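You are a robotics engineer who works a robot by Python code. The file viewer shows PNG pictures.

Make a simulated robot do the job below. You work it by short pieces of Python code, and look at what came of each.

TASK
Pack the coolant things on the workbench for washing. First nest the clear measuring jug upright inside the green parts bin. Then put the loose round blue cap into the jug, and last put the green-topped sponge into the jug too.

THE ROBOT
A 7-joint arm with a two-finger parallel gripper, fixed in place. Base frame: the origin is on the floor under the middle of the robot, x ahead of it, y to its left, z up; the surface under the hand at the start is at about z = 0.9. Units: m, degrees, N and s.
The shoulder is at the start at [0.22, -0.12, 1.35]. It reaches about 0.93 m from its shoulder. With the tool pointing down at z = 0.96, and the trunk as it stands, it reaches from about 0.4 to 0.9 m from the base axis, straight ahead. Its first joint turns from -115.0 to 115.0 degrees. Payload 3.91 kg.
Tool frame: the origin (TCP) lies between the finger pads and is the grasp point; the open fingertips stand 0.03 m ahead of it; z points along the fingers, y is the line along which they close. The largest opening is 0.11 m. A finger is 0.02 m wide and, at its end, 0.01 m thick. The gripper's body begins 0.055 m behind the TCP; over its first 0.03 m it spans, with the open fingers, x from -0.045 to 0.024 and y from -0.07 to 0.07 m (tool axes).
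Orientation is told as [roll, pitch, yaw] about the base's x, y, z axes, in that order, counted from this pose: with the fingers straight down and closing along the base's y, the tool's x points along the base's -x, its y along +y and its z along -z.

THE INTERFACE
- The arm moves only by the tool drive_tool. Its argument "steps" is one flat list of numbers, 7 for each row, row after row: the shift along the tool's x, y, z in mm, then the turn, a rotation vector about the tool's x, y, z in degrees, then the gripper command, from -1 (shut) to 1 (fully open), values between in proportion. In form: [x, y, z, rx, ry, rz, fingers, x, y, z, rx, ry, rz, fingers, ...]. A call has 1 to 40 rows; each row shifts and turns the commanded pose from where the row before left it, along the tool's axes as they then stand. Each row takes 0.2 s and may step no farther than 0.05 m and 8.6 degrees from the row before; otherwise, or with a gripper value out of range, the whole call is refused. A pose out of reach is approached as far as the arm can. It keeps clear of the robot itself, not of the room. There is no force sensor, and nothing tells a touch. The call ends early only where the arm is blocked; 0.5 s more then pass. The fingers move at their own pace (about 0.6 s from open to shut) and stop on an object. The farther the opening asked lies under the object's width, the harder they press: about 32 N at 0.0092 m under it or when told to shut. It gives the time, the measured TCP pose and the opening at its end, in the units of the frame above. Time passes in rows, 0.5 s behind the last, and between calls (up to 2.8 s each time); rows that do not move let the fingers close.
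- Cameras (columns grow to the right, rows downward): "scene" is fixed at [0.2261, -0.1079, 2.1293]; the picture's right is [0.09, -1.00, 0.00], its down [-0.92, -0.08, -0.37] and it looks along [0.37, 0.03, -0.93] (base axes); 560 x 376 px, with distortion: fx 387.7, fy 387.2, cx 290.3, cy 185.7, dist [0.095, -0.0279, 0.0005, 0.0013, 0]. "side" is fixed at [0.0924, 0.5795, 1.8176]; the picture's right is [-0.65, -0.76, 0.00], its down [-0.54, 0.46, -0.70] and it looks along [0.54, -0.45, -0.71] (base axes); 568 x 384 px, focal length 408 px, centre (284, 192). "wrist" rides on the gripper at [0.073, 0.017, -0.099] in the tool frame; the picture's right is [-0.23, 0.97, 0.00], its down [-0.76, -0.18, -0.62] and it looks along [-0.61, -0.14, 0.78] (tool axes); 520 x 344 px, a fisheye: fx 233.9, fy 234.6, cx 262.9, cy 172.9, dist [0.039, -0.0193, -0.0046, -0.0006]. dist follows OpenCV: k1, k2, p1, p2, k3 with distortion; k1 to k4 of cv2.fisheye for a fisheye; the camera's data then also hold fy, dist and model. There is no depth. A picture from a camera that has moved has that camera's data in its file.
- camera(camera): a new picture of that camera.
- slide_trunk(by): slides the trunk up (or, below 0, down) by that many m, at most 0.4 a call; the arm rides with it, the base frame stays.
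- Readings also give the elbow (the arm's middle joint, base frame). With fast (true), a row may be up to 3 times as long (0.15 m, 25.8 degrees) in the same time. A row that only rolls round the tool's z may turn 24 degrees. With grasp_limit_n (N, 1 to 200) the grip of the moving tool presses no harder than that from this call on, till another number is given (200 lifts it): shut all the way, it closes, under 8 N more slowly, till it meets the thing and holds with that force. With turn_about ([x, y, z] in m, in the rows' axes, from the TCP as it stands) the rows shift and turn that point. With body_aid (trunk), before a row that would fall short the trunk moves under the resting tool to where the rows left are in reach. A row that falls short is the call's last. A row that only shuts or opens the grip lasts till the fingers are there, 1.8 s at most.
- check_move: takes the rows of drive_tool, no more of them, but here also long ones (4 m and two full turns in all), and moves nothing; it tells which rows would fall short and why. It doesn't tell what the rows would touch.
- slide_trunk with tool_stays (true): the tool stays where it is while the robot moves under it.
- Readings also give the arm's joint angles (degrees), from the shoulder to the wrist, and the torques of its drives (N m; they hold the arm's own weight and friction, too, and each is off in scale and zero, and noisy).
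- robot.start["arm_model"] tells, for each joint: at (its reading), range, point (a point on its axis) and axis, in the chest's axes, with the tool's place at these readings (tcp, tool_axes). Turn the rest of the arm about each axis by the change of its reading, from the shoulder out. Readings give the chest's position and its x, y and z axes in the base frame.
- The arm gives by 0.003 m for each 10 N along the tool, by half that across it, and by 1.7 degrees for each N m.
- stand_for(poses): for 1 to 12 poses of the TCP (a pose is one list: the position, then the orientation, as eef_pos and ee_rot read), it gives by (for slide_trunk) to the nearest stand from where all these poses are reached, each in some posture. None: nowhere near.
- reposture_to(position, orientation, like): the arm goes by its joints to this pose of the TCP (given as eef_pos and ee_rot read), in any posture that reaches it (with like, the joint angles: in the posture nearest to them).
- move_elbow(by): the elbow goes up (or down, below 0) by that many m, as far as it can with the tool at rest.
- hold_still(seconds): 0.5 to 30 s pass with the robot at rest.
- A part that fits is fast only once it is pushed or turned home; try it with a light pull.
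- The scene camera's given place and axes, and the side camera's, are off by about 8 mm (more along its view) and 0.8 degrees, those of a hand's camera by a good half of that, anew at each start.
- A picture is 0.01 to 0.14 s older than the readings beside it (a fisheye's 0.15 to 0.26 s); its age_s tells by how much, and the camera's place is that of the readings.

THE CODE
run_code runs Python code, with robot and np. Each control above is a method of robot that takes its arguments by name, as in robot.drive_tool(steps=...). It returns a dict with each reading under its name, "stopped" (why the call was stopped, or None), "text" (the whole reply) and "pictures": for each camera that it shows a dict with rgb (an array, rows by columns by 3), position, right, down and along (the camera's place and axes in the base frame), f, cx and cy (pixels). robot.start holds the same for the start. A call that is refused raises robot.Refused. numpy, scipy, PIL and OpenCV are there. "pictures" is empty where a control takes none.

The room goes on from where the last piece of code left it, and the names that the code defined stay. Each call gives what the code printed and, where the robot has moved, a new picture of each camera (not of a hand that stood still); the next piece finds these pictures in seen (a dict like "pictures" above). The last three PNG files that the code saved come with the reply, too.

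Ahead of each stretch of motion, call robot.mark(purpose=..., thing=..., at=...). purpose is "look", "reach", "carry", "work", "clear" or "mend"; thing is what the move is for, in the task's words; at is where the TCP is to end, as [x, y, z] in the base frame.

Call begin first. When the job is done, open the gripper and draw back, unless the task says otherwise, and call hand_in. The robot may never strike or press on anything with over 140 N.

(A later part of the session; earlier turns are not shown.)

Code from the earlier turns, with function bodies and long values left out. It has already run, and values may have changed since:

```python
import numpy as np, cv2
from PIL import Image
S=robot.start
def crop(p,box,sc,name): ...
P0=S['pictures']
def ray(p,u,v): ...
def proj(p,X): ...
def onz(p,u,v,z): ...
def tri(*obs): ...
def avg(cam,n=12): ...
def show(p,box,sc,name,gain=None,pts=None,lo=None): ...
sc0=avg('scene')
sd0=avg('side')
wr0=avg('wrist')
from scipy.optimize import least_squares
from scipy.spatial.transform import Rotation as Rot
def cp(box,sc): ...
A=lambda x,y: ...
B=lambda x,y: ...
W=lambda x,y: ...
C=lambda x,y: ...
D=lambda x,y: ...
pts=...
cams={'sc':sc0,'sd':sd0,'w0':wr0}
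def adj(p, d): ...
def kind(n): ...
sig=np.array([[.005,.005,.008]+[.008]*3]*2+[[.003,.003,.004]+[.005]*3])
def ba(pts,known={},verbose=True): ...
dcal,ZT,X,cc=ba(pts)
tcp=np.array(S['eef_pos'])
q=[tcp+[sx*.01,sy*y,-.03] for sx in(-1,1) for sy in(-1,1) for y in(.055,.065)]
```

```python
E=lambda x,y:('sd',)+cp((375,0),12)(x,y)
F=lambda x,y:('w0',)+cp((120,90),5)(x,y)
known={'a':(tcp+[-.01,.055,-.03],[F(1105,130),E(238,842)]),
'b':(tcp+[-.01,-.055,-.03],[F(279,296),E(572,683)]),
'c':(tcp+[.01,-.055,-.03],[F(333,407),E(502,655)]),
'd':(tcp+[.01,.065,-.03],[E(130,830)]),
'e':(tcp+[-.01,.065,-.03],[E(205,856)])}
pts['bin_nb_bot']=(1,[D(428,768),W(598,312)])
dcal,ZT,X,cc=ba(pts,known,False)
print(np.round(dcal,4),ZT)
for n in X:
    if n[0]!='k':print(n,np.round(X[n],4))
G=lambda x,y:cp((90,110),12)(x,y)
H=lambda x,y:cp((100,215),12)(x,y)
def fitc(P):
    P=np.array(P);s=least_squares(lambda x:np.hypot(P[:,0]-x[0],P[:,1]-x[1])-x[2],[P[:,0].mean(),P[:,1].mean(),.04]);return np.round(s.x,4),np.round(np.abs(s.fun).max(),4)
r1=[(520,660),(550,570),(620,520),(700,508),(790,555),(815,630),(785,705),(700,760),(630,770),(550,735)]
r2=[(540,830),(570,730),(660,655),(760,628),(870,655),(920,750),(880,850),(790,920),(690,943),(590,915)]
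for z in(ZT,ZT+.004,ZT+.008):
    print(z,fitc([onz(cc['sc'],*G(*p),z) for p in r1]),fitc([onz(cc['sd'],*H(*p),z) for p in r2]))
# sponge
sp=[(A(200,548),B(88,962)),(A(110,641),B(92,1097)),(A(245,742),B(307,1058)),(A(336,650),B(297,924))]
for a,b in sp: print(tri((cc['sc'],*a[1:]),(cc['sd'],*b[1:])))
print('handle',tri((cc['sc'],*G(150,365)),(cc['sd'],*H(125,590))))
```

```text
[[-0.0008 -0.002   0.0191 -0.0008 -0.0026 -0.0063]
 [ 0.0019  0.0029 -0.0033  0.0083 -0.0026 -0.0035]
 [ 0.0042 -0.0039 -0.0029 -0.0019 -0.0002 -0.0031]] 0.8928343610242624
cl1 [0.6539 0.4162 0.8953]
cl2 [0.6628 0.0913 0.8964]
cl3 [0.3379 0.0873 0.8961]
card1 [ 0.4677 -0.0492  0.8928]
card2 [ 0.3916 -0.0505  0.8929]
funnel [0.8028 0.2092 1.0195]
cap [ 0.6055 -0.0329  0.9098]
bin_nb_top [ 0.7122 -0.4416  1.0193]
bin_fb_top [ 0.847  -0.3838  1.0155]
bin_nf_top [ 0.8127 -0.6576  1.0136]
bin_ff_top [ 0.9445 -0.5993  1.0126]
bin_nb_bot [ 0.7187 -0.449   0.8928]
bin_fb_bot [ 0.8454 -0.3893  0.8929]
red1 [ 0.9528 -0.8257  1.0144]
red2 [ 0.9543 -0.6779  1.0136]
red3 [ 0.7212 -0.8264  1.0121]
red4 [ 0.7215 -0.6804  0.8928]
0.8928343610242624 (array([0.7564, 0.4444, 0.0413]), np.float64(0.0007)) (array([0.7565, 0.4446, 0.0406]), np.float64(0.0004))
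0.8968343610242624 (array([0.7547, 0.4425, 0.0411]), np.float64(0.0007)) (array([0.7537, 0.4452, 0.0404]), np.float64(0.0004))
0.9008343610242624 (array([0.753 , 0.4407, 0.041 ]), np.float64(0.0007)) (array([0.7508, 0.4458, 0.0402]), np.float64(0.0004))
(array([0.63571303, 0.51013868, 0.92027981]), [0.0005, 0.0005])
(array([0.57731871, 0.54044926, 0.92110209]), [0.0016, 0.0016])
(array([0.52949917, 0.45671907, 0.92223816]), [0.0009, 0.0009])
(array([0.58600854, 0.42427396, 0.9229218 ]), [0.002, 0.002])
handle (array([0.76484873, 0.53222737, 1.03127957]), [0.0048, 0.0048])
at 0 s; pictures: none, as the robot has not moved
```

```python
J=np.array([.7564,.4445])
def circ(c,r,z,n=60): 
    t=np.linspace(0,2*np.pi,n,endpoint=False);return np.stack([c[0]+r*np.cos(t),c[1]+r*np.sin(t),np.full(n,z)],1)
# highlights on the rim
for cam,f,ps in(('sc',G,[(437,197),(355,222),(341,234),(461,605),(655,510),(680,290),(260,330)]),('sd',H,[(450,185),(725,557),(272,420),(300,330),(880,370),(700,140),(925,235),(780,165)])):
    for z in(1.02,1.03,1.04):
        print(cam,z,[ (round(float(np.linalg.norm(onz(cc[cam],*f(*p),z)[:2]-J)),3), int(np.degrees(np.arctan2(*(onz(cc[cam],*f(*p),z)[:2]-J)[::-1])))) for p in ps])
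M=[circ(J,.047,ZT+.003),circ(J,.057,1.035)]
show(sc0,(90,110,180,190),12,'a.png',pts=[proj(cc['sc'],m) for m in M])
show(sd0,(100,215,190,305),12,'b.png',pts=[proj(cc['sd'],m) for m in M])
```

```text
sc 1.02 [(0.073, 25), (0.075, 41), (0.074, 45), (0.051, -175), (0.05, -112), (0.059, -40), (0.07, 71)]
sc 1.03 [(0.066, 22), (0.068, 41), (0.067, 44), (0.056, -170), (0.056, -114), (0.058, -46), (0.063, 74)]
sc 1.04 [(0.059, 20), (0.06, 40), (0.059, 44), (0.061, -166), (0.062, -116), (0.059, -53), (0.056, 77)]
sd 1.02 [(0.079, -4), (0.045, -173), (0.066, 47), (0.072, 29), (0.056, -114), (0.077, -43), (0.076, -88), (0.073, -57)]
sd 1.03 [(0.069, -3), (0.052, -176), (0.062, 54), (0.065, 34), (0.058, -122), (0.069, -46), (0.074, -94), (0.067, -63)]
sd 1.04 [(0.06, -2), (0.06, -178), (0.058, 62), (0.058, 40), (0.061, -130), (0.061, -51), (0.072, -101), (0.061, -69)]
at 0 s; pictures: a.png, b.png
```

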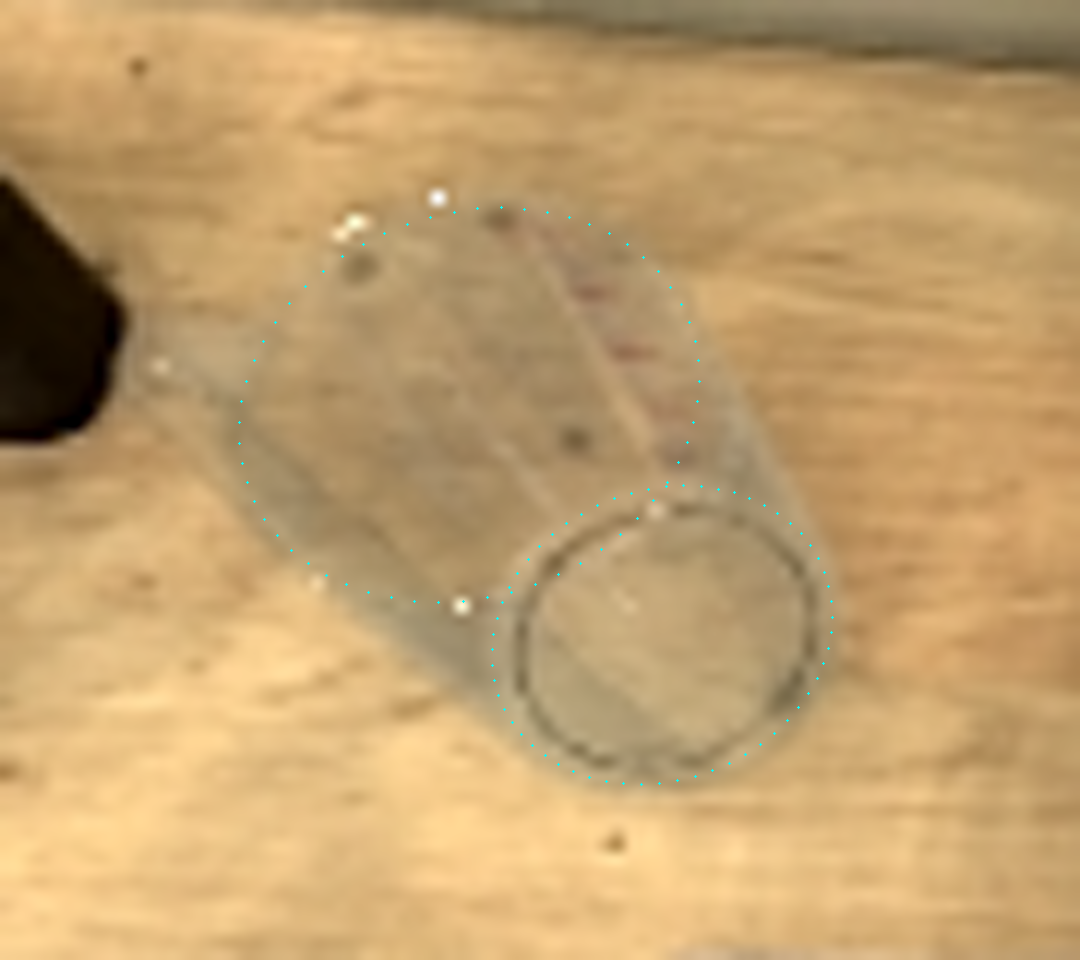

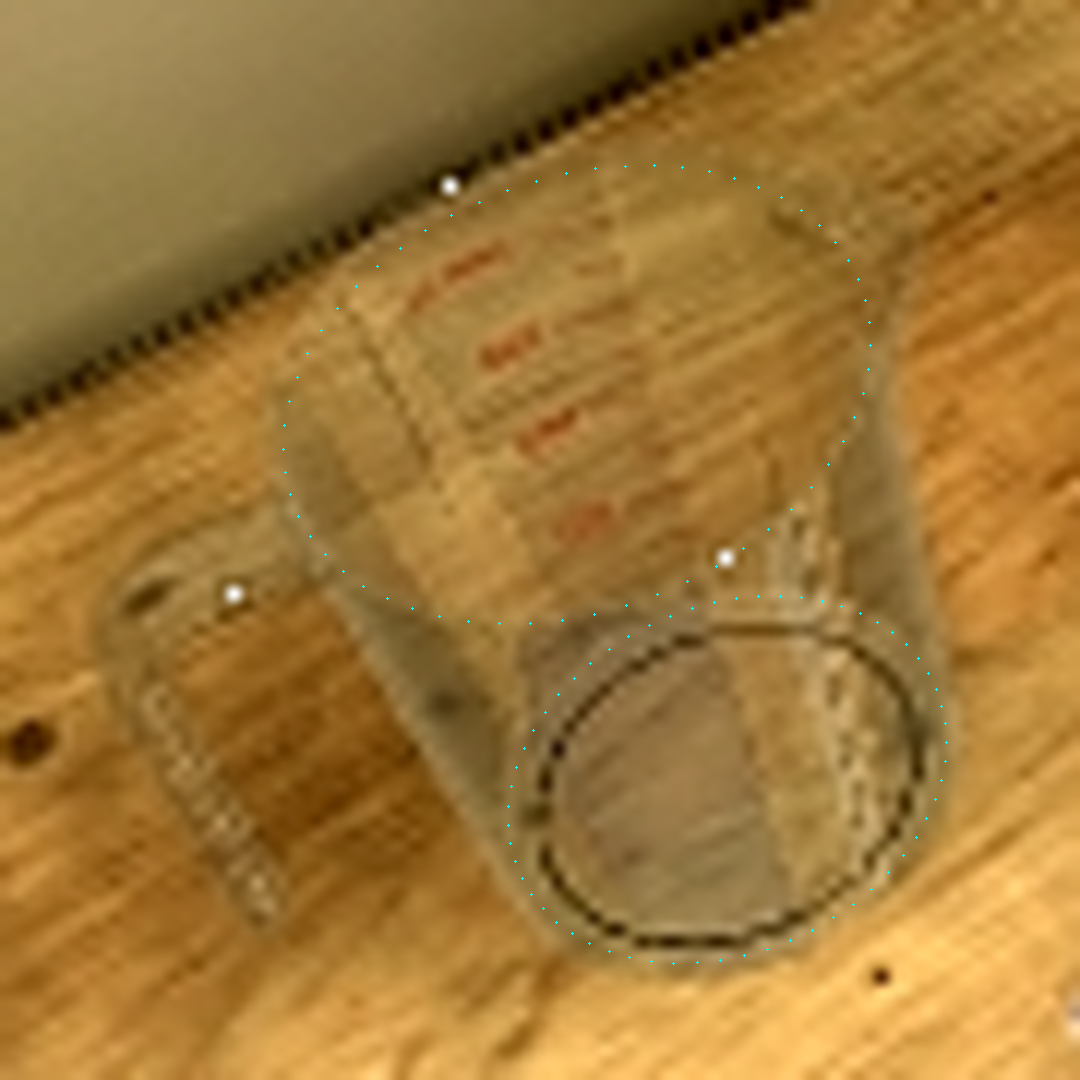

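```python
R0=np.diag([-1.,1,-1])
def Rof(e): return Rot.from_euler('xyz',e,degrees=True).as_matrix()@R0
def eof(R): return Rot.from_matrix(R@R0).as_euler('xyz',degrees=True)
def Rz(a): return Rot.from_euler('z',a,degrees=True).as_matrix()
def Rt(ax,a): return Rot.from_euler(ax,a,degrees=True).as_matrix()
def u2(a): return np.array([np.cos(np.radians(a)),np.sin(np.radians(a)),0])
def gcmd(w): return float(np.clip(w/.055-1,-1,1))
def rows_of(p,R,poses):
    out=[]
    for q,Q,g in poses:
        out+=list(R.T@(q-p)*1000)+list(np.degrees(Rot.from_matrix(R.T@Q).as_rotvec()))+[g]
        p,R=q,Q
    return [float(x) for x in out]
def pinchR(phi,lam,taper=4):
    R=Rz(phi+270)@R0   # tool x along phi+90, tool y along radial
    best=None
    for s in(1,-1):
        Q=R@Rt('x',s*taper)
        if Q[:,2]@u2(phi)<0: best=Q
    return best@Rt('y',-lam)
# cap size
capA=[(1122,697),(1145,645),(1195,627),(1245,648),(1267,697),(1245,747),(1195,765),(1145,745)]
capB=[(888,460),(907,420),(952,404),(1000,420),(1020,457),(1000,492),(955,507),(908,495)]
print(fitc([onz(cc['sc'],*A(*p)[1:],.910) for p in capA]),fitc([onz(cc['sd'],*B(*p)[1:],.910) for p in capB]))
print('wall x',[onz(cc['sc'],*A(*p)[1:],ZT) for p in[(100,50),(860,122)]], 'bottle',[onz(cc['sc'],*A(*p)[1:],ZT) for p in[(90,280),(120,220),(0,280)]])
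bb=(X['bin_nb_top']+X['bin_fb_top'])/2;bf=(X['bin_nf_top']+X['bin_ff_top'])/2
bang=np.degrees(np.arctan2(*(bf-bb)[1::-1]));print(bb,bf,bang)
p0=np.array(S['eef_pos']);Rs=Rof(S['ee_rot'])
for phi in(-150,-155):
  for lam in(5,10,15):
    R=pinchR(phi,lam);p=np.r_[J,1.033]+.058*u2(phi)
    rot=bang-80
    Jb=bb+u2(bang)*.095
    pb=np.r_[Jb[:2],1.036]+.058*u2(phi+rot);Rb=Rz(rot)@R
    poses=[(np.array([.68,.1,1.25]),Rz(60)@R0,0),(p+[0,0,.09],R,0),(p,R,0),(p+[0,0,.15],R,0),(np.array([.7,0,1.2]),Rz(rot/2)@R,0),(pb+[0,0,.15],Rb,0),(pb,Rb,0)]
    print(phi,lam,np.round(R[:,2],2),np.round(R[:,0],2),np.round(pb,3),robot.check_move(steps=rows_of(p0,Rs,poses))['text'])
```

```text
(array([ 0.6055, -0.0327,  0.039 ]), np.float64(0.0008)) (array([ 0.6057, -0.0329,  0.0396]), np.float64(0.0024))
wall x [array([0.95243152, 0.66401114, 0.89283436]), array([0.95113059, 0.20769006, 0.89283436])] bottle [array([0.8007775 , 0.62814977, 0.89283436]), array([0.84085007, 0.6220445 , 0.89283436]), array([0.79559496, 0.67763917, 0.89283436])]
[ 0.77959322 -0.41272467  1.01739098] [ 0.87862514 -0.62846962  1.01310206] -65.34378320723698
-150 5 [ 0.02  0.11 -0.99] [ 0.5  -0.86 -0.09] [ 0.844 -0.447  1.036] every row is in reach
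-150 10 [-0.03  0.18 -0.98] [ 0.5  -0.85 -0.17] [ 0.844 -0.447  1.036] every row is in reach
-150 15 [-0.07  0.26 -0.96] [ 0.5  -0.83 -0.26] [ 0.844 -0.447  1.036] every row is in reach
-155 5 [ 0.03  0.11 -0.99] [ 0.43 -0.9  -0.09] [ 0.849 -0.449  1.036] every row is in reach
-155 10 [-0.01  0.19 -0.98] [ 0.43 -0.89 -0.17] [ 0.849 -0.449  1.036] every row is in reach
-155 15 [-0.05  0.26 -0.96] [ 0.42 -0.87 -0.26] [ 0.849 -0.449  1.036] every row is in reach
at 0 s; pictures: scene, wrist, side
```

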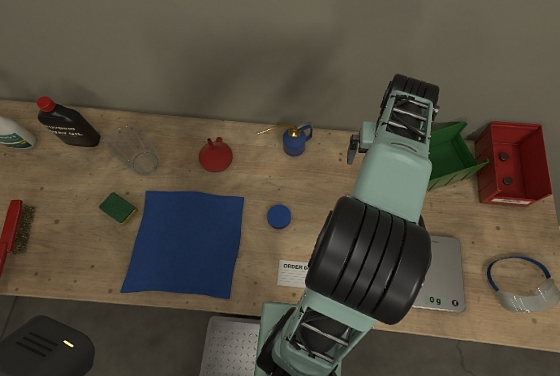

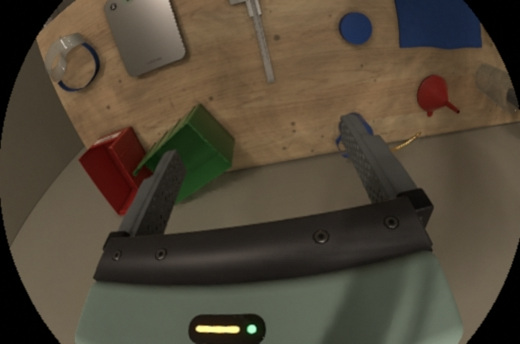

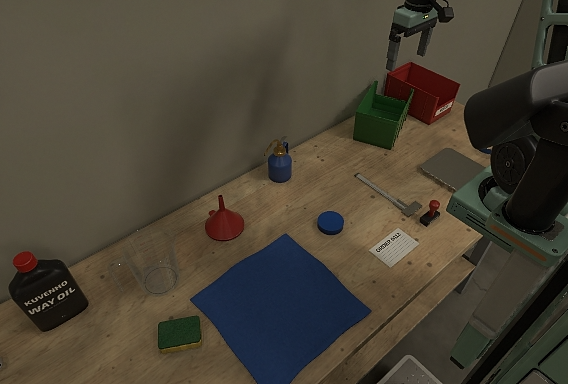

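```python
from scipy.interpolate import PchipInterpolator, CubicSpline
from scipy.spatial.transform import RotationSpline, Slerp
state={'p':p0.copy(),'R':Rs.copy(),'g':1.0}
def plan(wps,vmax=.045,amax=7.5,v0=.4,v1=.25,start=None):
    """wps: list of (p,R,g). Smooth path through them, eased at both ends."""
    st=start or (state['p'],state['R'],state['g'])
    Wp=[st]+list(wps)
    P=np.array([w[0] for w in Wp]);RR=Rot.from_matrix(np.array([w[1] for w in Wp]));Gs=np.array([w[2] for w in Wp],float)
    seg=[max(np.linalg.norm(P[i+1]-P[i])/vmax,np.degrees((RR[i].inv()*RR[i+1]).magnitude())/amax,1e-3) for i in range(len(P)-1)]
    t=np.r_[0,np.cumsum(seg)]
    fp=PchipInterpolator(t,P);fr=Slerp(t,RR)
    tt=np.linspace(0,t[-1],800);pp=fp(tt);rr=fr(tt)
    ds=np.maximum(np.linalg.norm(np.diff(pp,axis=0),axis=1)/vmax,np.degrees((rr[:-1].inv()*rr[1:]).magnitude())/amax)+1e-9
    s=np.r_[0,np.cumsum(ds)];L=s[-1]
    sm=(s[1:]+s[:-1])/2
    v=np.minimum(1,np.minimum(np.sqrt(v0**2+.7*sm),np.sqrt(v1**2+.5*(L-sm))))
    T=np.r_[0,np.cumsum(ds/v)];n=max(1,int(np.ceil(T[-1])))
    tk=np.clip(np.interp(np.arange(1,n+1)/n*T[-1],T,tt),0,t[-1])
    return [(fp(k),fr(k).as_matrix(),float(np.interp(k,t,Gs))) for k in tk]
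def run(poses,check=True,**kw):
    steps=rows_of(state['p'],state['R'],poses)
    if check:
        c=robot.check_move(steps=steps)['text']
        if 'every row is in reach' not in c: print('NOT RUN:',c);return None
    r=robot.drive_tool(steps=steps,**kw)
    pm,Rm=np.array(r['eef_pos']),Rof(r['ee_rot'])
    q,Q,g=poses[-1]
    print(len(poses),'rows; stopped',r['stopped'],'err mm',np.round((pm-q)*1000,1),'deg',round(np.degrees(Rot.from_matrix(Q.T@Rm).magnitude()),2))
    print(r['text'])
    if r['stopped']: state.update(p=pm,R=Rm,g=g)
    else: state.update(p=np.array(q),R=Q,g=g)
    return r
PHI=-152;Rj=pinchR(PHI,8);pj=np.r_[J,1.035]+.0585*u2(PHI)
pre=pj-Rj[:,2]*.07
gj=gcmd(.04)
mid=np.array([.66,.15,1.24]);Rm=Slerp([0,1],Rot.from_matrix([Rs,Rj]))(.62).as_matrix()
poses=plan([(mid,Rm,.1),(pre+[-.003,-.02,.04],Rj,gj),(pre,Rj,gj)])
robot.mark(purpose='reach',thing='clear measuring jug',at=pj.tolist())
r=run(poses)
```

```text
19 rows; stopped None err mm [-1.1  1.1  1.4] deg 0.33
t: 5.0
eef_pos: [0.704, 0.4073, 1.1055]
ee_rot: [-4.1, -8.3, 118.6]
grip_width: 0.04
joint angles: [-33.5, 75.7, 35.2, 45.6, -31.9, 59.1, -60.7]
joint torques: [0.58, -38.77, 3.81, -3.64, -0.03, -0.27, 0.13]
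elbow: [0.5209, 0.1063, 1.4138]
joints allow a turn about the tool's z of: [260.0, -120.0]
trunk travel left (down, up): [-0.925, 0.065]
chest position: [0.2211, 0.0006, 1.3498]
chest axes: [[1.0, 0.0, -0.0011], [0.0, 1.0, -0.0002], [0.0011, 0.0002, 1.0]]
at 5 s; pictures: scene, wrist, side
```

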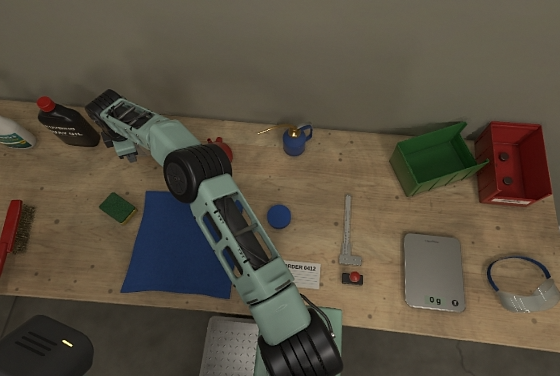

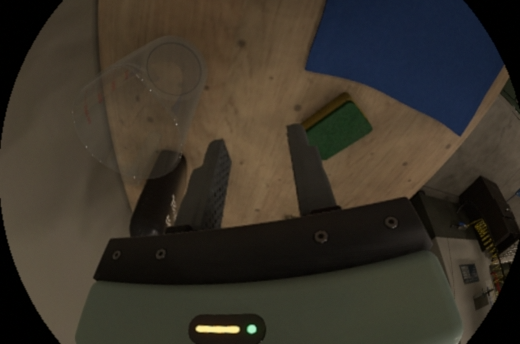

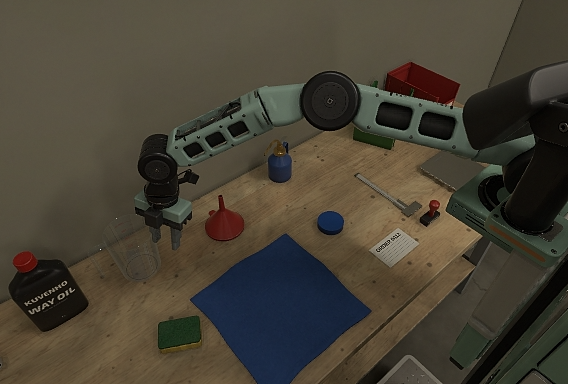

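```python
sc1=avg('scene',6);sd1=avg('side',6);wr1=avg('wrist',6)
c_sc=adj(sc1,dcal[0]);c_sd=adj(sd1,dcal[1]);c_w1=adj(wr1,dcal[2])
M=[circ(J,.05,ZT+.003),circ(J,.06,1.04)]
show(sd1,(80,180,210,305),9,'a.png',pts=[proj(c_sd,m) for m in M])
show(wr1,(40,10,340,240),5,'b.png',pts=[proj(c_w1,m) for m in M])
show(sc1,(60,80,180,190),9,'c.png',pts=[proj(c_sc,m) for m in M])
```

```text
at 5 s; pictures: a.png, b.png, c.png
```

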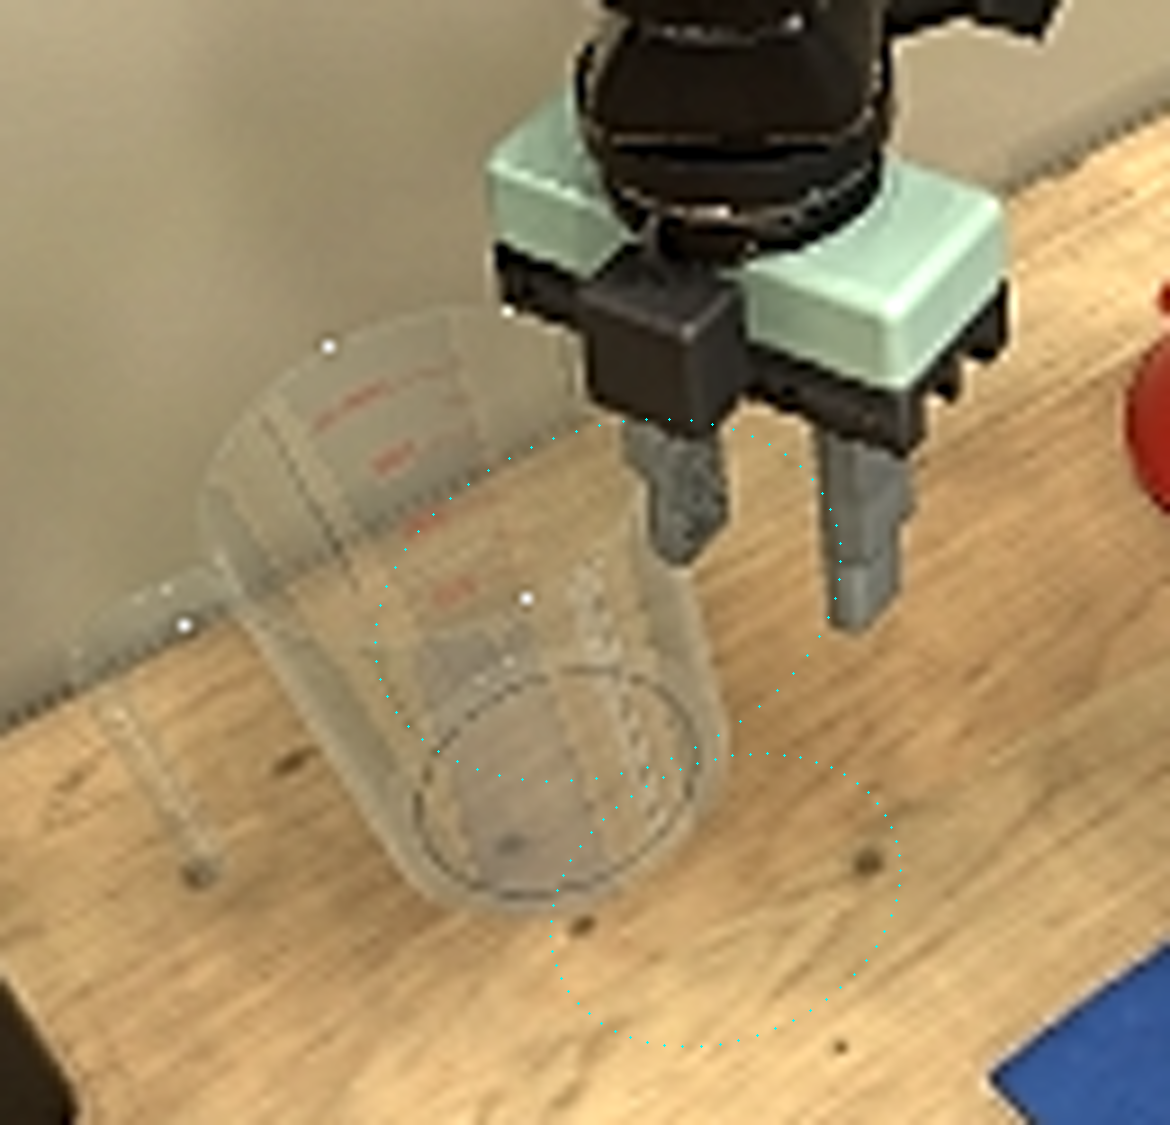

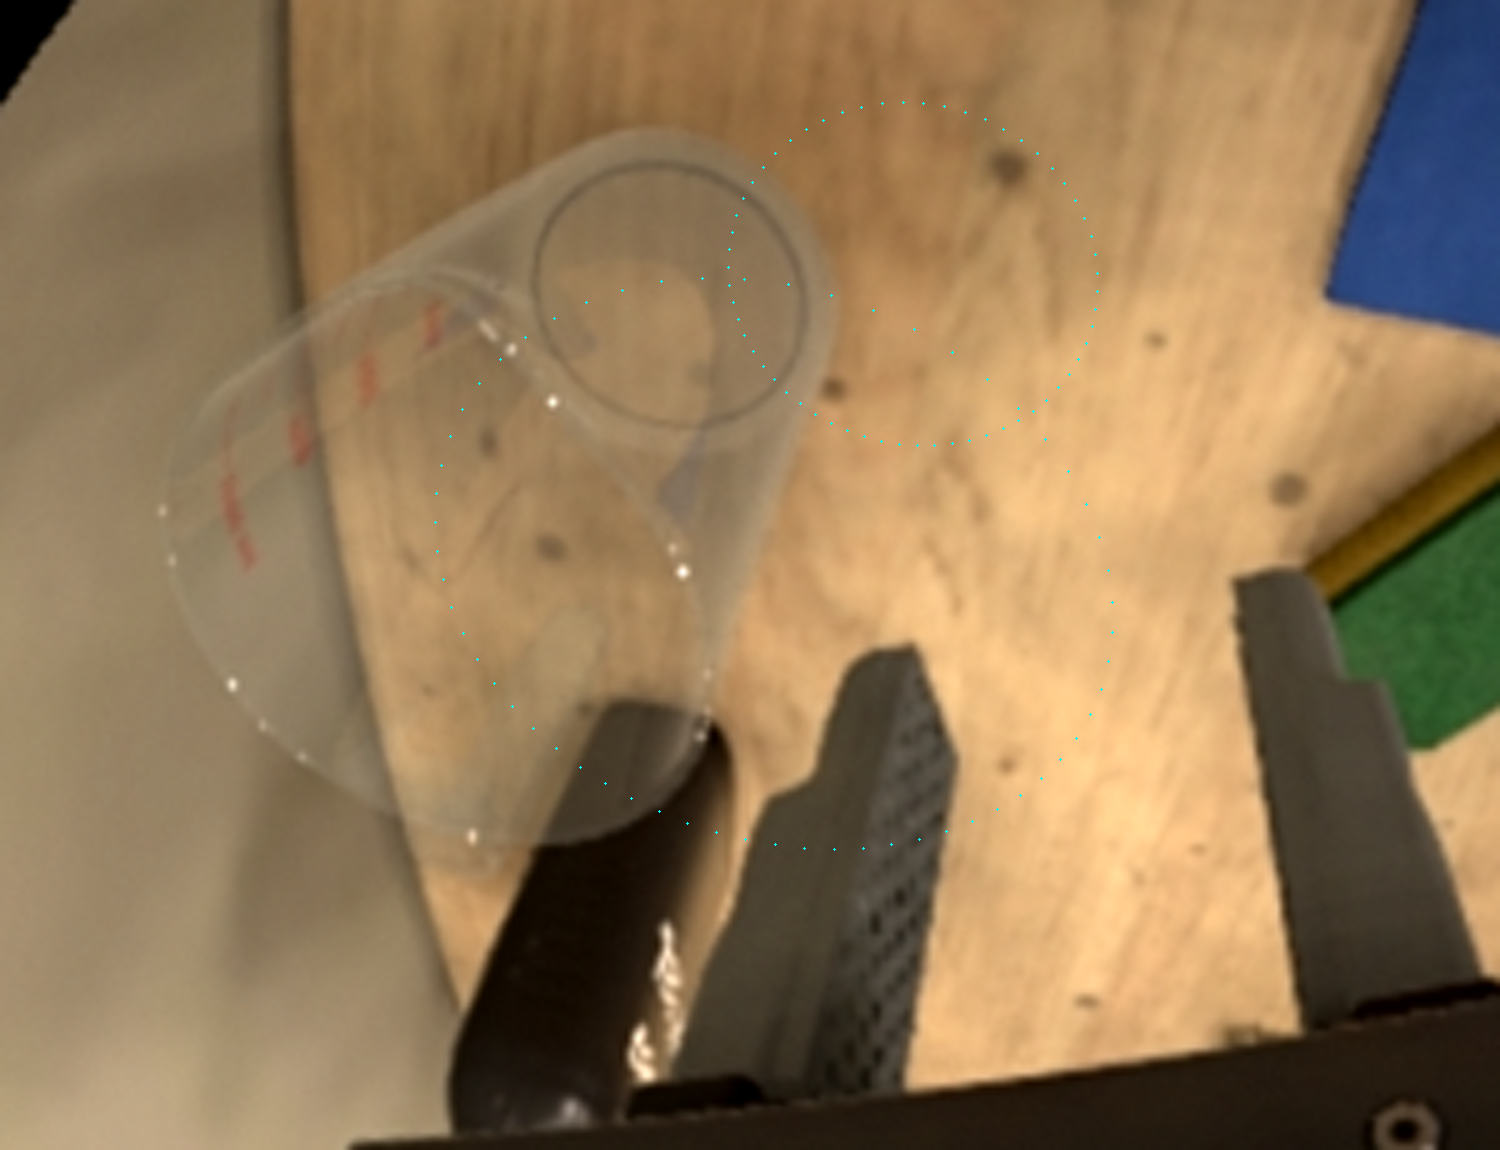

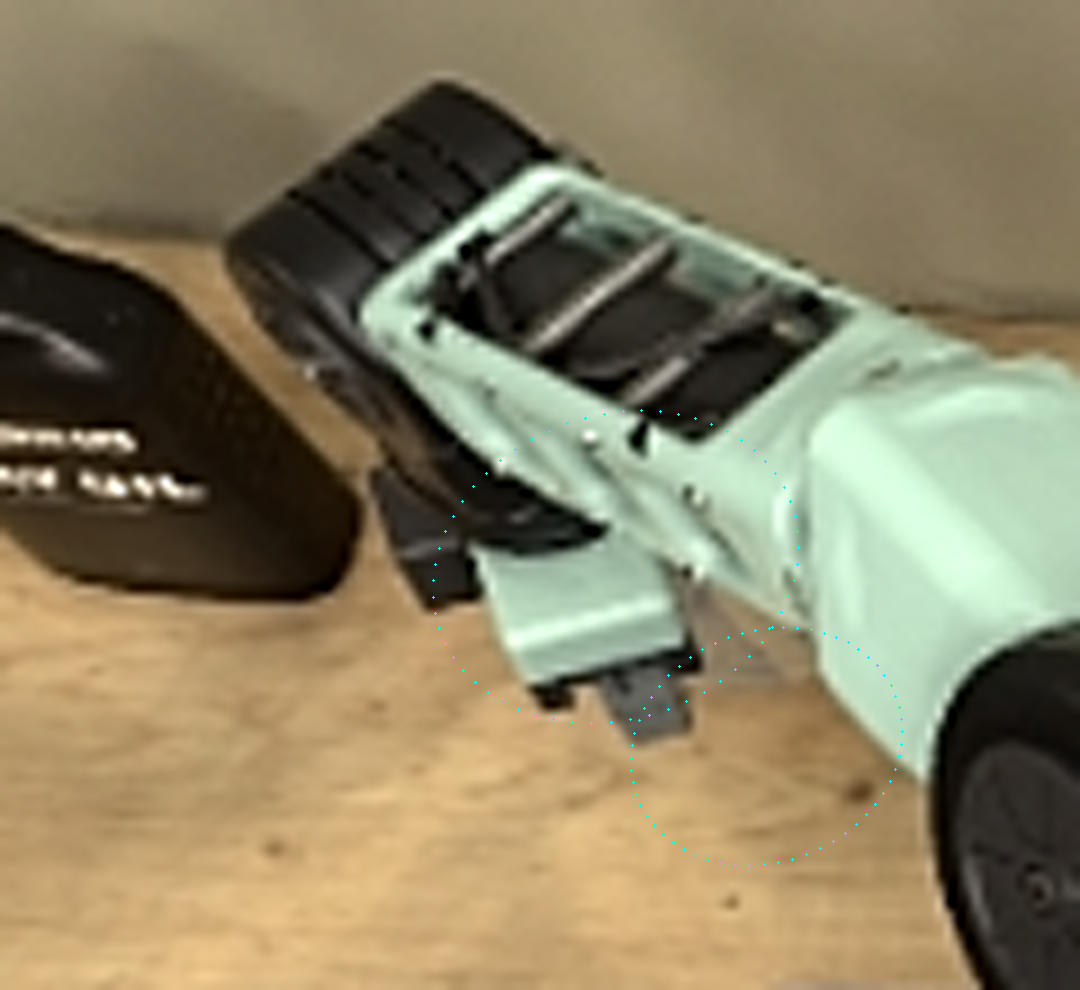

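```python
I=lambda x,y:('sd',)+cp((80,180),9)(x,y)
K=lambda x,y:('w1',)+cp((40,10),5)(x,y)
cams['w1']=wr1
pts['k4'][1].append(K(1156,340))
pts['cl1'][1].append(K(1326,298))
pts['k18']=(1,[I(868,862),K(1009,167),('sc',)+cp((60,80),9)(859,792)])
pts['k19']=(1,[I(582,925),K(833,388),A(347,280)])
pts['k20']=(1,[K(1288,489),A(284,560)])
pts['k21']=(1,[K(1007,765),A(64,444)])
pts['k22']=(1,[K(551,547),A(240,192),I(198,876)])
pts['k23']=(1,[K(488,442),A(310,169),I(290,763)])
known['f']=(np.array(r['eef_pos'])+Rof(r['ee_rot'])@[.01,.02,.03],[K(1232,578)])
known['g']=(np.array(r['eef_pos'])+Rof(r['ee_rot'])@[.01,-.02,.03],[K(915,643)])
known['h']=(np.array(r['eef_pos'])+Rof(r['ee_rot'])@[-.01,-.02,.03],[K(959,762)])
dcal,ZT,X,cc=ba(pts,known,False)
print(np.round(dcal,4),ZT)
for n in X:
    if n[0]!='k' or n in('k4','k18','k19','k20','k21','k22','k23'):print(n,np.round(X[n],4),[np.round(proj(cc[c],X[n])[0]-(u,v),1).tolist() for c,u,v in pts[n][1]])
for n,(Xk,obs) in known.items(): print(n,[np.round(proj(cc[c],Xk)[0]-(u,v),1).tolist() for c,u,v in obs])
rw=[(535,275),(560,198),(650,162),(740,187),(795,255),(803,325),(765,400),(685,427),(600,400),(548,335)]
rs=[(418,810),(440,740),(500,690),(580,668),(660,690),(697,760),(670,830),(600,882),(520,897),(450,872)]
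print(fitc([onz(cc['w1'],*K(*p)[1:],ZT) for p in rw]),fitc([onz(cc['sd'],*I(*p)[1:],ZT) for p in rs]))
rimw=[(163,511),(172,560),(232,685),(263,725),(302,757),(472,836),(600,840),(701,737),(708,674),(682,571),(552,402),(511,349),(420,280),(215,395)]
rims=[(328,346),(507,312),(526,598),(200,510),(250,400),(430,305)]
for z in(1.03,1.035,1.04,1.045):
    c,_=fitc([onz(cc['w1'],*K(*p)[1:],z) for p in rimw[:10]])
    print(z,c,_,fitc([onz(cc['sd'],*I(*p)[1:],z) for p in rims]))
    if z==1.04: print([(round(float(np.linalg.norm(onz(cc['w1'],*K(*p)[1:],z)[:2]-c[:2])),4), int(np.degrees(np.arctan2(*(onz(cc['w1'],*K(*p)[1:],z)[:2]-c[:2])[::-1])))) for p in rimw])
show(sc1,(380,100,560,230),8,'a.png')
Image.fromarray(np.clip(128+3*(sc1['rgb']-sc0['rgb']),0,255).astype(np.uint8)).resize((1120,752)).save('b.png')
```

```text
[[ 0.0008 -0.0026  0.0202 -0.0024 -0.005  -0.0095]
 [ 0.0047  0.0025 -0.0029  0.0073 -0.0042 -0.006 ]
 [ 0.0041 -0.0032 -0.003   0.0014  0.0031 -0.0056]] 0.8946121182414354
cl1 [0.6498 0.4163 0.8981] [[0.1, 0.1], [-0.1, 0.2], [0.4, 0.2], [0.1, -0.1]]
cl2 [0.6601 0.092  0.8984] [[-0.1, -0.0], [0.1, 0.1], [0.0, 0.1]]
cl3 [0.3361 0.0869 0.8982] [[0.0, 0.0], [-0.0, -0.0]]
k4 [0.6883 0.4432 0.8948] [[0.0, 0.0], [-0.1, 0.2], [-0.0, -0.1]]
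card1 [ 0.4661 -0.0489  0.8946] [[-0.1, -0.1], [0.1, 0.0]]
card2 [ 0.3901 -0.0504  0.8947] [[0.2, 0.0], [-0.1, 0.1]]
funnel [0.7995 0.2099 1.021 ] [[0.0, -0.2], [0.2, 0.2], [0.1, 0.0]]
cap [ 0.6034 -0.0322  0.9115] [[0.0, -0.1], [0.1, 0.1], [0.0, 0.0]]
bin_nb_top [ 0.7116 -0.4397  1.0204] [[0.2, 0.1], [0.1, 0.1]]
bin_fb_top [ 0.8454 -0.3814  1.0167] [[0.0, 0.0], [0.0, 0.0]]
bin_nf_top [ 0.812  -0.654   1.0151] [[0.2, 0.5], [-0.2, 0.4], [-0.2, -0.1]]
bin_ff_top [ 0.9429 -0.5953  1.0142] [[-0.2, -0.1], [0.1, 0.2]]
bin_nb_bot [ 0.7176 -0.4467  0.8946] [[-0.3, -0.1], [-0.2, -0.2]]
bin_fb_bot [ 0.8435 -0.3866  0.8947] [[0.2, 0.3], [0.1, 0.2]]
red1 [ 0.9517 -0.8205  1.0162] [[-0.3, -0.2], [0.1, 0.3]]
red2 [ 0.9528 -0.6735  1.0152] [[-0.3, -0.2], [0.1, 0.2]]
red3 [ 0.7216 -0.8227  1.0133] [[-0.2, 0.1], [0.0, -0.5], [-0.4, -0.4]]
red4 [ 0.7211 -0.6771  0.8946] [[-0.2, -0.3], [0.2, 0.1], [0.2, -0.2]]
k18 [0.7373 0.4065 0.8948] [[0.1, 0.2], [-0.1, 0.1], [0.3, 0.0]]
k19 [0.7726 0.4806 0.8947] [[0.1, -0.2], [-0.3, -0.2], [-1.4, 10.0]]
k20 [0.6379 0.4774 0.8946] [[0.0, -0.0], [-0.1, -0.1]]
k21 [0.6937 0.6139 0.8947] [[-0.0, -0.1], [-0.1, 0.0]]
k22 [0.8613 0.5597 0.8943] [[0.1, 0.2], [0.0, 0.0], [0.0, -0.3]]
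k23 [0.8819 0.5226 0.8944] [[0.2, 0.3], [0.4, -0.3], [0.0, -0.2]]
a [[-1.0, -1.0], [0.1, 0.3]]
b [[-0.5, -0.4], [0.4, -0.3]]
c [[0.1, 0.0], [-0.3, -0.8]]
d [[-0.1, -0.6]]
e [[0.1, 0.4]]
f [[-0.4, 0.4]]
g [[1.2, 0.0]]
h [[1.5, 0.9]]
(array([0.8236, 0.4632, 0.041 ]), np.float64(0.0011)) (array([0.8238, 0.4635, 0.0412]), np.float64(0.0009))
1.03 [0.83   0.4753 0.0639] 0.0014 (array([0.8352, 0.4621, 0.0599]), np.float64(0.002))
1.035 [0.8267 0.4703 0.0619] 0.0014 (array([0.8305, 0.4628, 0.0595]), np.float64(0.002))
1.04 [0.8234 0.4653 0.0599] 0.0013 (array([0.8257, 0.4636, 0.0591]), np.float64(0.002))
[(0.0606, -17), (0.0594, -5), (0.0592, 27), (0.0604, 38), (0.0596, 49), (0.0593, 93), (0.0613, 125), (0.0594, 168), (0.0595, -175), (0.0602, -153), (0.0629, -120), (0.0673, -111), (0.0728, -97), (0.0592, -51)]
1.045 [0.82   0.4603 0.0579] 0.0013 (array([0.821 , 0.4643, 0.0587]), np.float64(0.002))
at 5 s; pictures: a.png, b.png
```

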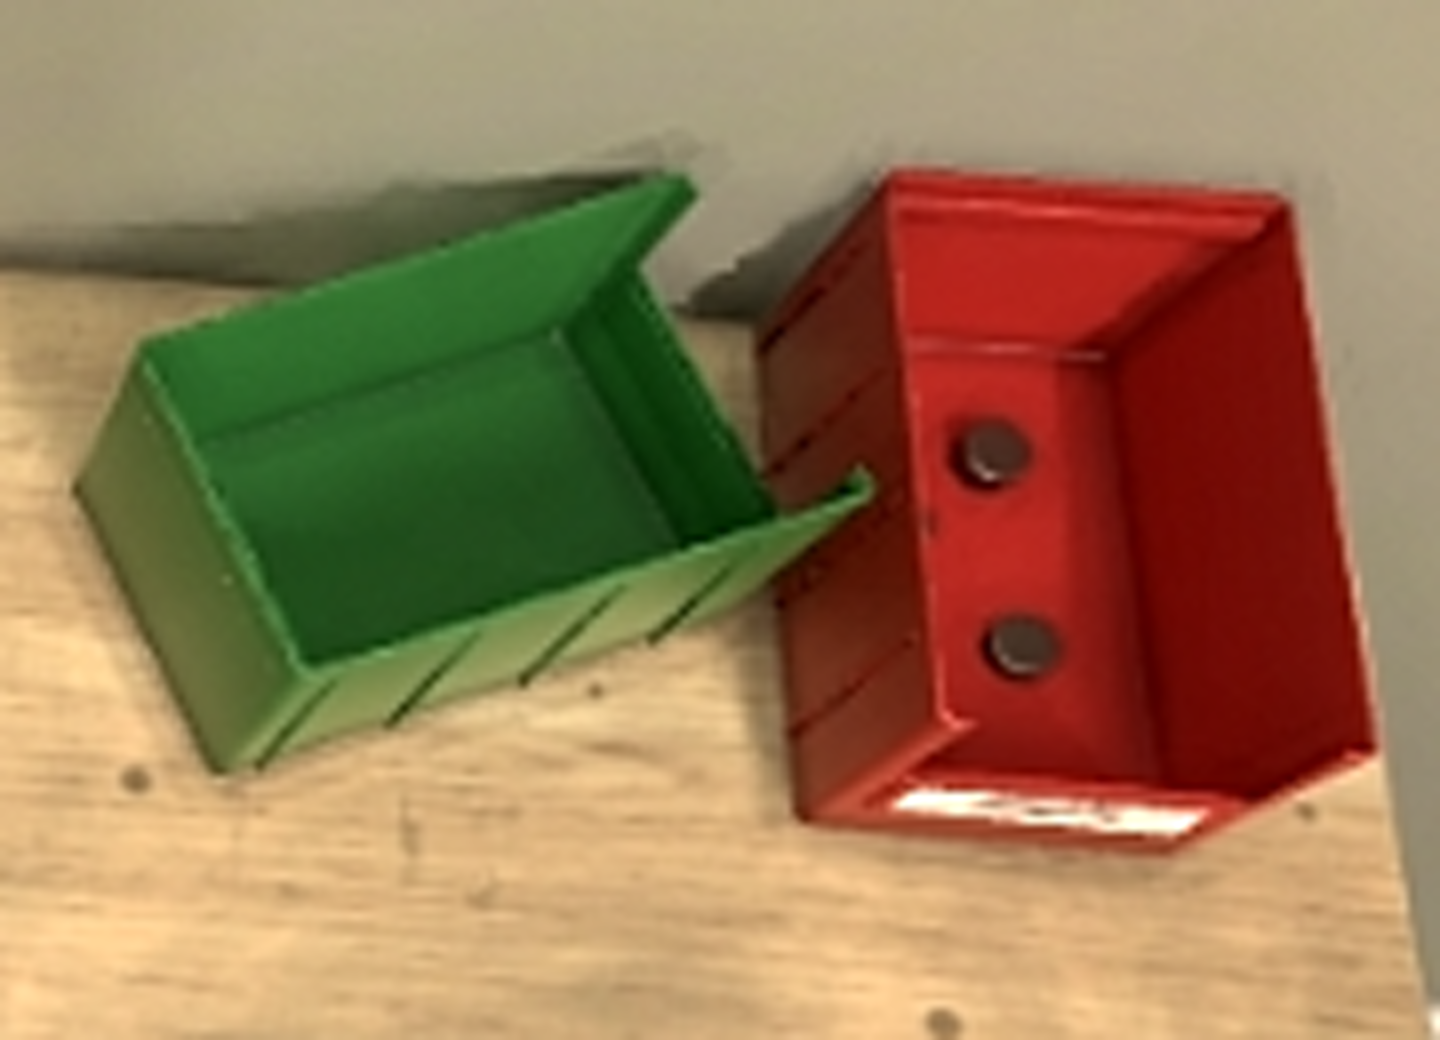

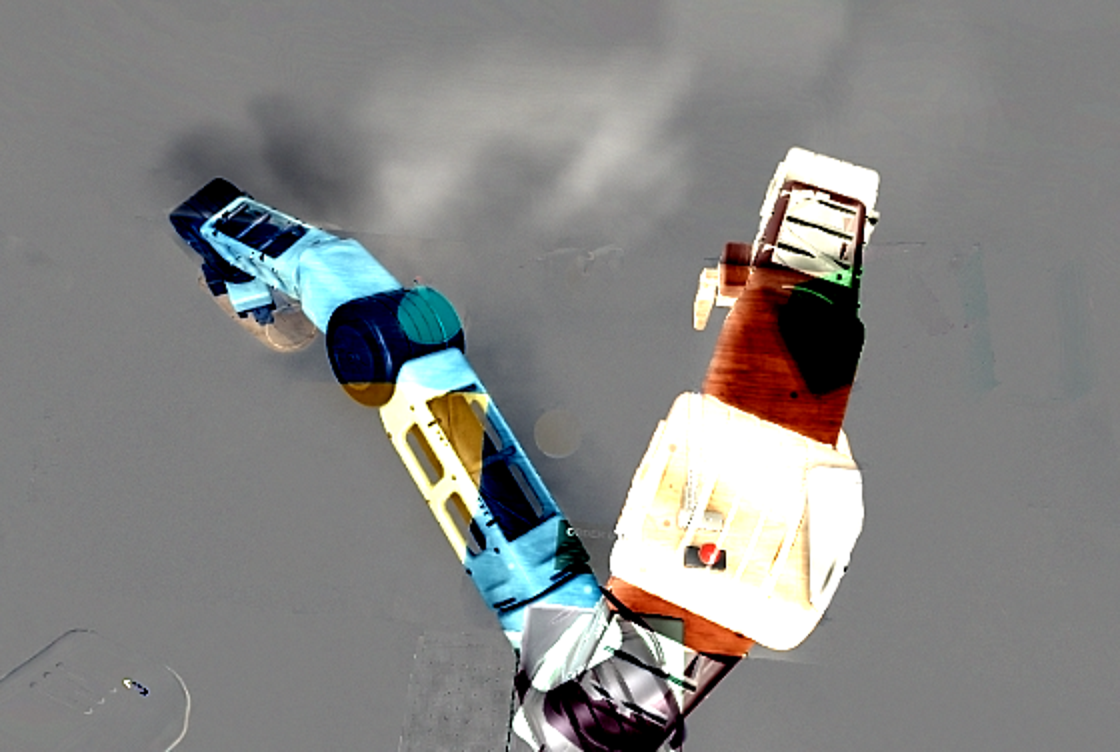

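```python
pts['k19']=(1,[I(582,925),K(833,388)])
L=lambda x,y:('sc',)+cp((380,100),8)(x,y)
pts['bin_nb_top'][1].append(L(308,674));pts['bin_fb_top'][1].append(L(143,346))
pts['bin_nb_bot'][1].append(L(216,773));pts['bin_fb_bot'][1].append(L(74,490))
pts['k12'][1].append(L(135,778))
dcal,ZT,X,cc=ba(pts,known,False)
print(ZT,{n:np.round(X[n],4).tolist() for n in X if n[:3] in('bin','cap')})
print(fitc([onz(cc['w1'],*K(*p)[1:],ZT) for p in rw]),fitc([onz(cc['w1'],*K(*p)[1:],1.0415) for p in rimw[:10]]))
J=np.array([.8237,.4635])
print('base outer',[np.round(np.linalg.norm(onz(cc['w1'],*K(*p)[1:],ZT+.006)[:2]-J),4) for p in[(650,128),(760,165),(825,250),(838,320)]])
print('spout',onz(cc['w1'],*K(400,268)[1:],1.0415)-np.r_[J,0])
print('floor corners',onz(cc['sc'],*L(555,335)[1:],ZT+.003),onz(cc['sc'],*L(675,545)[1:],ZT+.003),onz(cc['sc'],*L(200,445)[1:],ZT+.003))
for p in[(125,715),(195,840),(100,650),(180,590)]:
    o,d=ray(cc['sd'],*I(*p)[1:]);n=u2(83+90);t=((np.r_[J,0]-o)@n)/(d@n);Y=o+t*d;print('handle',np.round([(Y[:2]-J)@u2(83)[:2],Y[2]],3))
bb=(X['bin_nb_top']+X['bin_fb_top'])/2;bf=(X['bin_nf_top']+X['bin_ff_top'])/2
bang=np.degrees(np.arctan2(*(bf-bb)[1::-1]));print(bb,bf,bang)
def pinch(phi,lam,D=.029,zr=1.0415):
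    t=u2(phi+90)    # direction of lean
    down=-np.array([0,0,1.])*np.cos(np.radians(4))-u2(phi)*np.sin(np.radians(4))
    l=np.radians(lam);z=down*np.cos(l)+t*np.sin(l);x=-t*np.cos(l)+down*np.sin(l)
    R=np.stack([x,np.cross(z,x),z],1)
    smin=-D*np.tan(l)-.01/np.cos(l);smax=.01*np.cos(l)
    sag=((smax-smin)/2)**2/(2*.057)
    tip=np.r_[J,zr]+(.0593-sag/2)*u2(phi)+down*D-t*(smin+smax)/2
    return tip-.03*z,R
sh=np.array([.22,-.119,1.35])
for phi in(-45,-50):
  for lam in(34,37,40,43,46):
    p,R=pinch(phi,lam);w=p-.205*R[:,2]-sh
    poses=[(p-.06*R[:,2]+[0,0,.02],R,0),(p,R,0),(p+[-.03,-.02,.15],R,0)]
    print(phi,lam,np.round(p,3),round(np.linalg.norm(w),3),round(np.linalg.norm(w[:2]),3),robot.check_move(steps=rows_of(state['p'],state['R'],poses))['text'][:300])
```

```text
0.8955201590858417 {'cap': [0.6035, -0.0319, 0.9121], 'bin_nb_top': [0.7127, -0.442, 1.0177], 'bin_fb_top': [0.8467, -0.3826, 1.0156], 'bin_nf_top': [0.8112, -0.6527, 1.016], 'bin_ff_top': [0.9419, -0.5943, 1.015], 'bin_nb_bot': [0.7173, -0.4453, 0.8956], 'bin_fb_bot': [0.8426, -0.3858, 0.8956]}
(array([0.8232, 0.4627, 0.0409]), np.float64(0.0011)) (array([0.8224, 0.4638, 0.0593]), np.float64(0.0014))
base outer [np.float64(0.0524), np.float64(0.053), np.float64(0.0524), np.float64(0.0519)]
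spout [-0.00659086 -0.07296535  1.0415    ]
floor corners [ 0.93412943 -0.5878062   0.89852016] [ 0.83817904 -0.63205514  0.89852016] [ 0.8668582  -0.43759588  0.89852016]
handle [0.093 0.999]
handle [0.093 0.94 ]
handle [0.091 1.027]
handle [0.067 1.036]
[ 0.77967008 -0.41232818  1.01665516] [ 0.87656701 -0.62347286  1.01552796] -65.34901887710392
-45 34 [0.861 0.419 1.037] 0.738 0.724 would fall short: row 2 (row 2: the arm is stretched; short by 0.02 m and 0.0 degrees; another posture of the arm reaches the last pose; with body_aid the robot looks for a place from which the rows are in reach)
-45 37 [0.861 0.42  1.036] 0.731 0.715 would fall short: row 2 (row 2: the arm is stretched; short by 0.009 m and 0.0 degrees; another posture of the arm reaches the last pose; with body_aid the robot looks for a place from which the rows are in reach)
-45 40 [0.861 0.42  1.035] 0.725 0.707 every row is in reach
-45 43 [0.861 0.421 1.034] 0.719 0.7 every row is in reach
-45 46 [0.861 0.422 1.033] 0.715 0.693 every row is in reach
-50 34 [0.857 0.416 1.037] 0.731 0.717 would fall short: row 2 (row 2: the arm is stretched; short by 0.01 m and 0.0 degrees; another posture of the arm reaches the last pose; with body_aid the robot looks for a place from which the rows are in reach)
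-50 37 [0.857 0.417 1.036] 0.724 0.709 every row is in reach
-50 40 [0.857 0.417 1.035] 0.718 0.701 every row is in reach
-50 43 [0.857 0.418 1.034] 0.713 0.693 every row is in reach
-50 46 [0.857 0.419 1.033] 0.708 0.687 every row is in reach
at 5 s; pictures: scene, wrist, side
```

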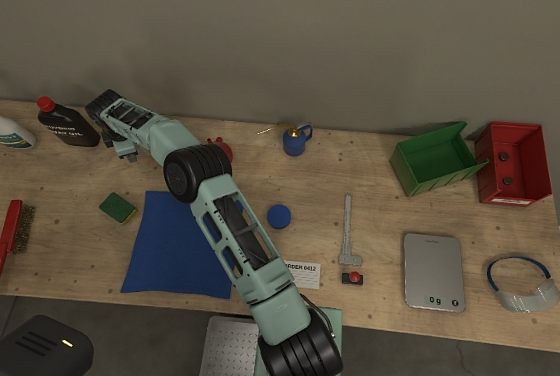

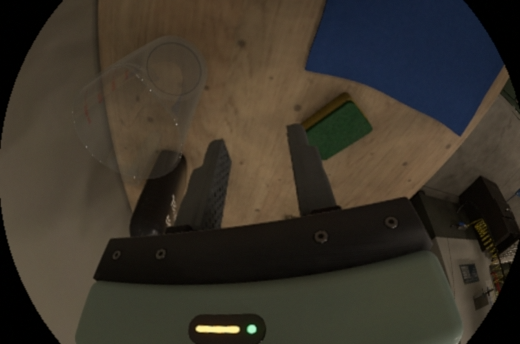

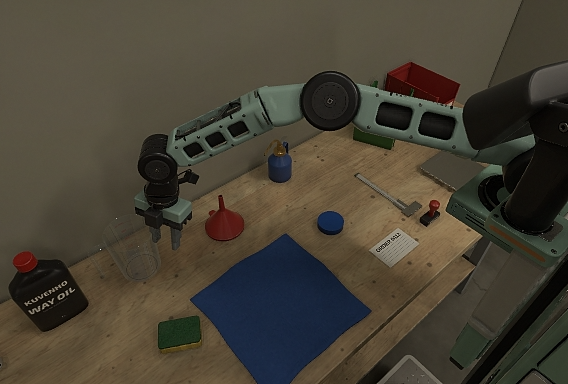

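```python
J=np.array([.823,.463])
def pinch(phi,lam,D=.029,zr=1.0415,tap=3.3):
    t=u2(phi+90)
    down=-np.array([0,0,1.])*np.cos(np.radians(tap))-u2(phi)*np.sin(np.radians(tap))
    l=np.radians(lam);z=down*np.cos(l)+t*np.sin(l);x=-t*np.cos(l)+down*np.sin(l)
    R=np.stack([x,np.cross(z,x),z],1)
    smin=-D*np.tan(l)-.01/np.cos(l);smax=.01*np.cos(l)
    sag=((smax-smin)/2)**2/(2*.057)
    tip=np.r_[J,zr]+(.0593-sag/2)*u2(phi)+down*D-t*(smin+smax)/2
    return tip-.03*z,R
pj,Rj=pinch(-46,42,D=.028)
pre=pj-.05*Rj[:,2]+[0,0,.012]
def jugpose(c,dz,rot,g=-1):
    return (np.r_[c[0],c[1],dz]+Rz(rot)@(pj-np.r_[J,0]),Rz(rot)@Rj,g)
Jb=(bb+u2(bang)*.10)[:2];print(Jb,pj,pre,eof(Rj))
test=[(pre,Rj,0),(pj,Rj,0),jugpose(J,.04,0),jugpose((.79,.41),.16,-8),jugpose((.74,.2),.18,-45),jugpose((.73,-.1),.18,-100),jugpose((.79,-.42),.17,-150),jugpose(Jb,.15,-157),jugpose(Jb,.003,-157)]
c=robot.check_move(steps=rows_of(state['p'],state['R'],test))['text'];print(c)
if 'every row' in c:
    robot.mark(purpose='reach',thing='clear measuring jug',at=pj.tolist())
    r=run(plan([((state['p']+pre)/2+[0,-.005,.008],Slerp([0,1],Rot.from_matrix([state['R'],Rj]))(.55).as_matrix(),gj),(pre,Rj,gj)],amax=8.2,v0=.6,v1=.4))
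```

```text
[ 0.82137904 -0.50321471] [0.85914116 0.41916033 1.03580381] [0.83656036 0.39438086 1.08489943] [  4.43661619 -41.91451279  41.03296419]
every row is in reach
11 rows; stopped None err mm [0.1 1.5 1.7] deg 0.41
t: 7.8
eef_pos: [0.8367, 0.3959, 1.0866]
ee_rot: [4.8, -41.8, 40.5]
grip_width: 0.04
joint angles: [-32.0, 74.5, 15.0, 54.3, -17.0, 11.1, 3.9]
joint torques: [0.53, -39.8, 1.3, -4.77, -0.11, -1.26, 0.08]
elbow: [0.5359, 0.0904, 1.4149]
joints allow a turn about the tool's z of: [230.0, -210.0]
trunk travel left (down, up): [-0.925, 0.065]
chest position: [0.221, -0.0007, 1.3464]
chest axes: [[1.0, 0.0, -0.0012], [0.0, 1.0, -0.0001], [0.0012, 0.0001, 1.0]]
at 8 s; pictures: scene, wrist, side
```

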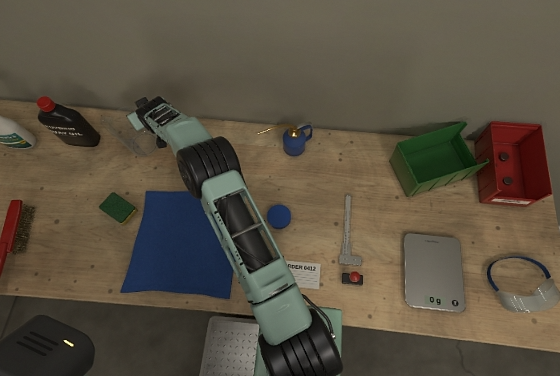

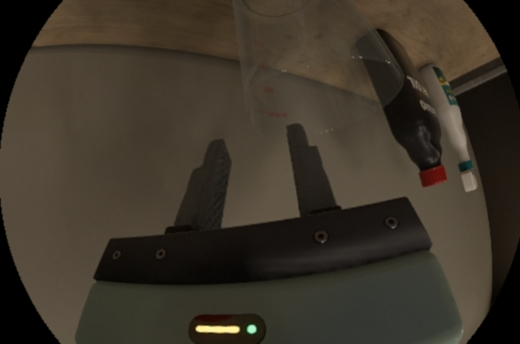

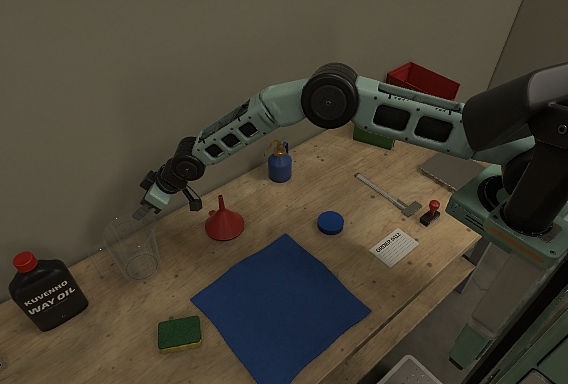

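```python
sd2=avg('side',4);wr2=avg('wrist',6)
M=[circ(J,.041,ZT),circ(J,.0593,1.0415)]
show(sd2,(80,160,220,300),8,'a.png',pts=[proj(adj(sd2,dcal[1]),m) for m in M])
show(wr2,(170,0,450,200),5,'b.png',pts=[proj(adj(wr2,dcal[2]),m) for m in M])
```

```text
at 8 s; pictures: a.png, b.png
```

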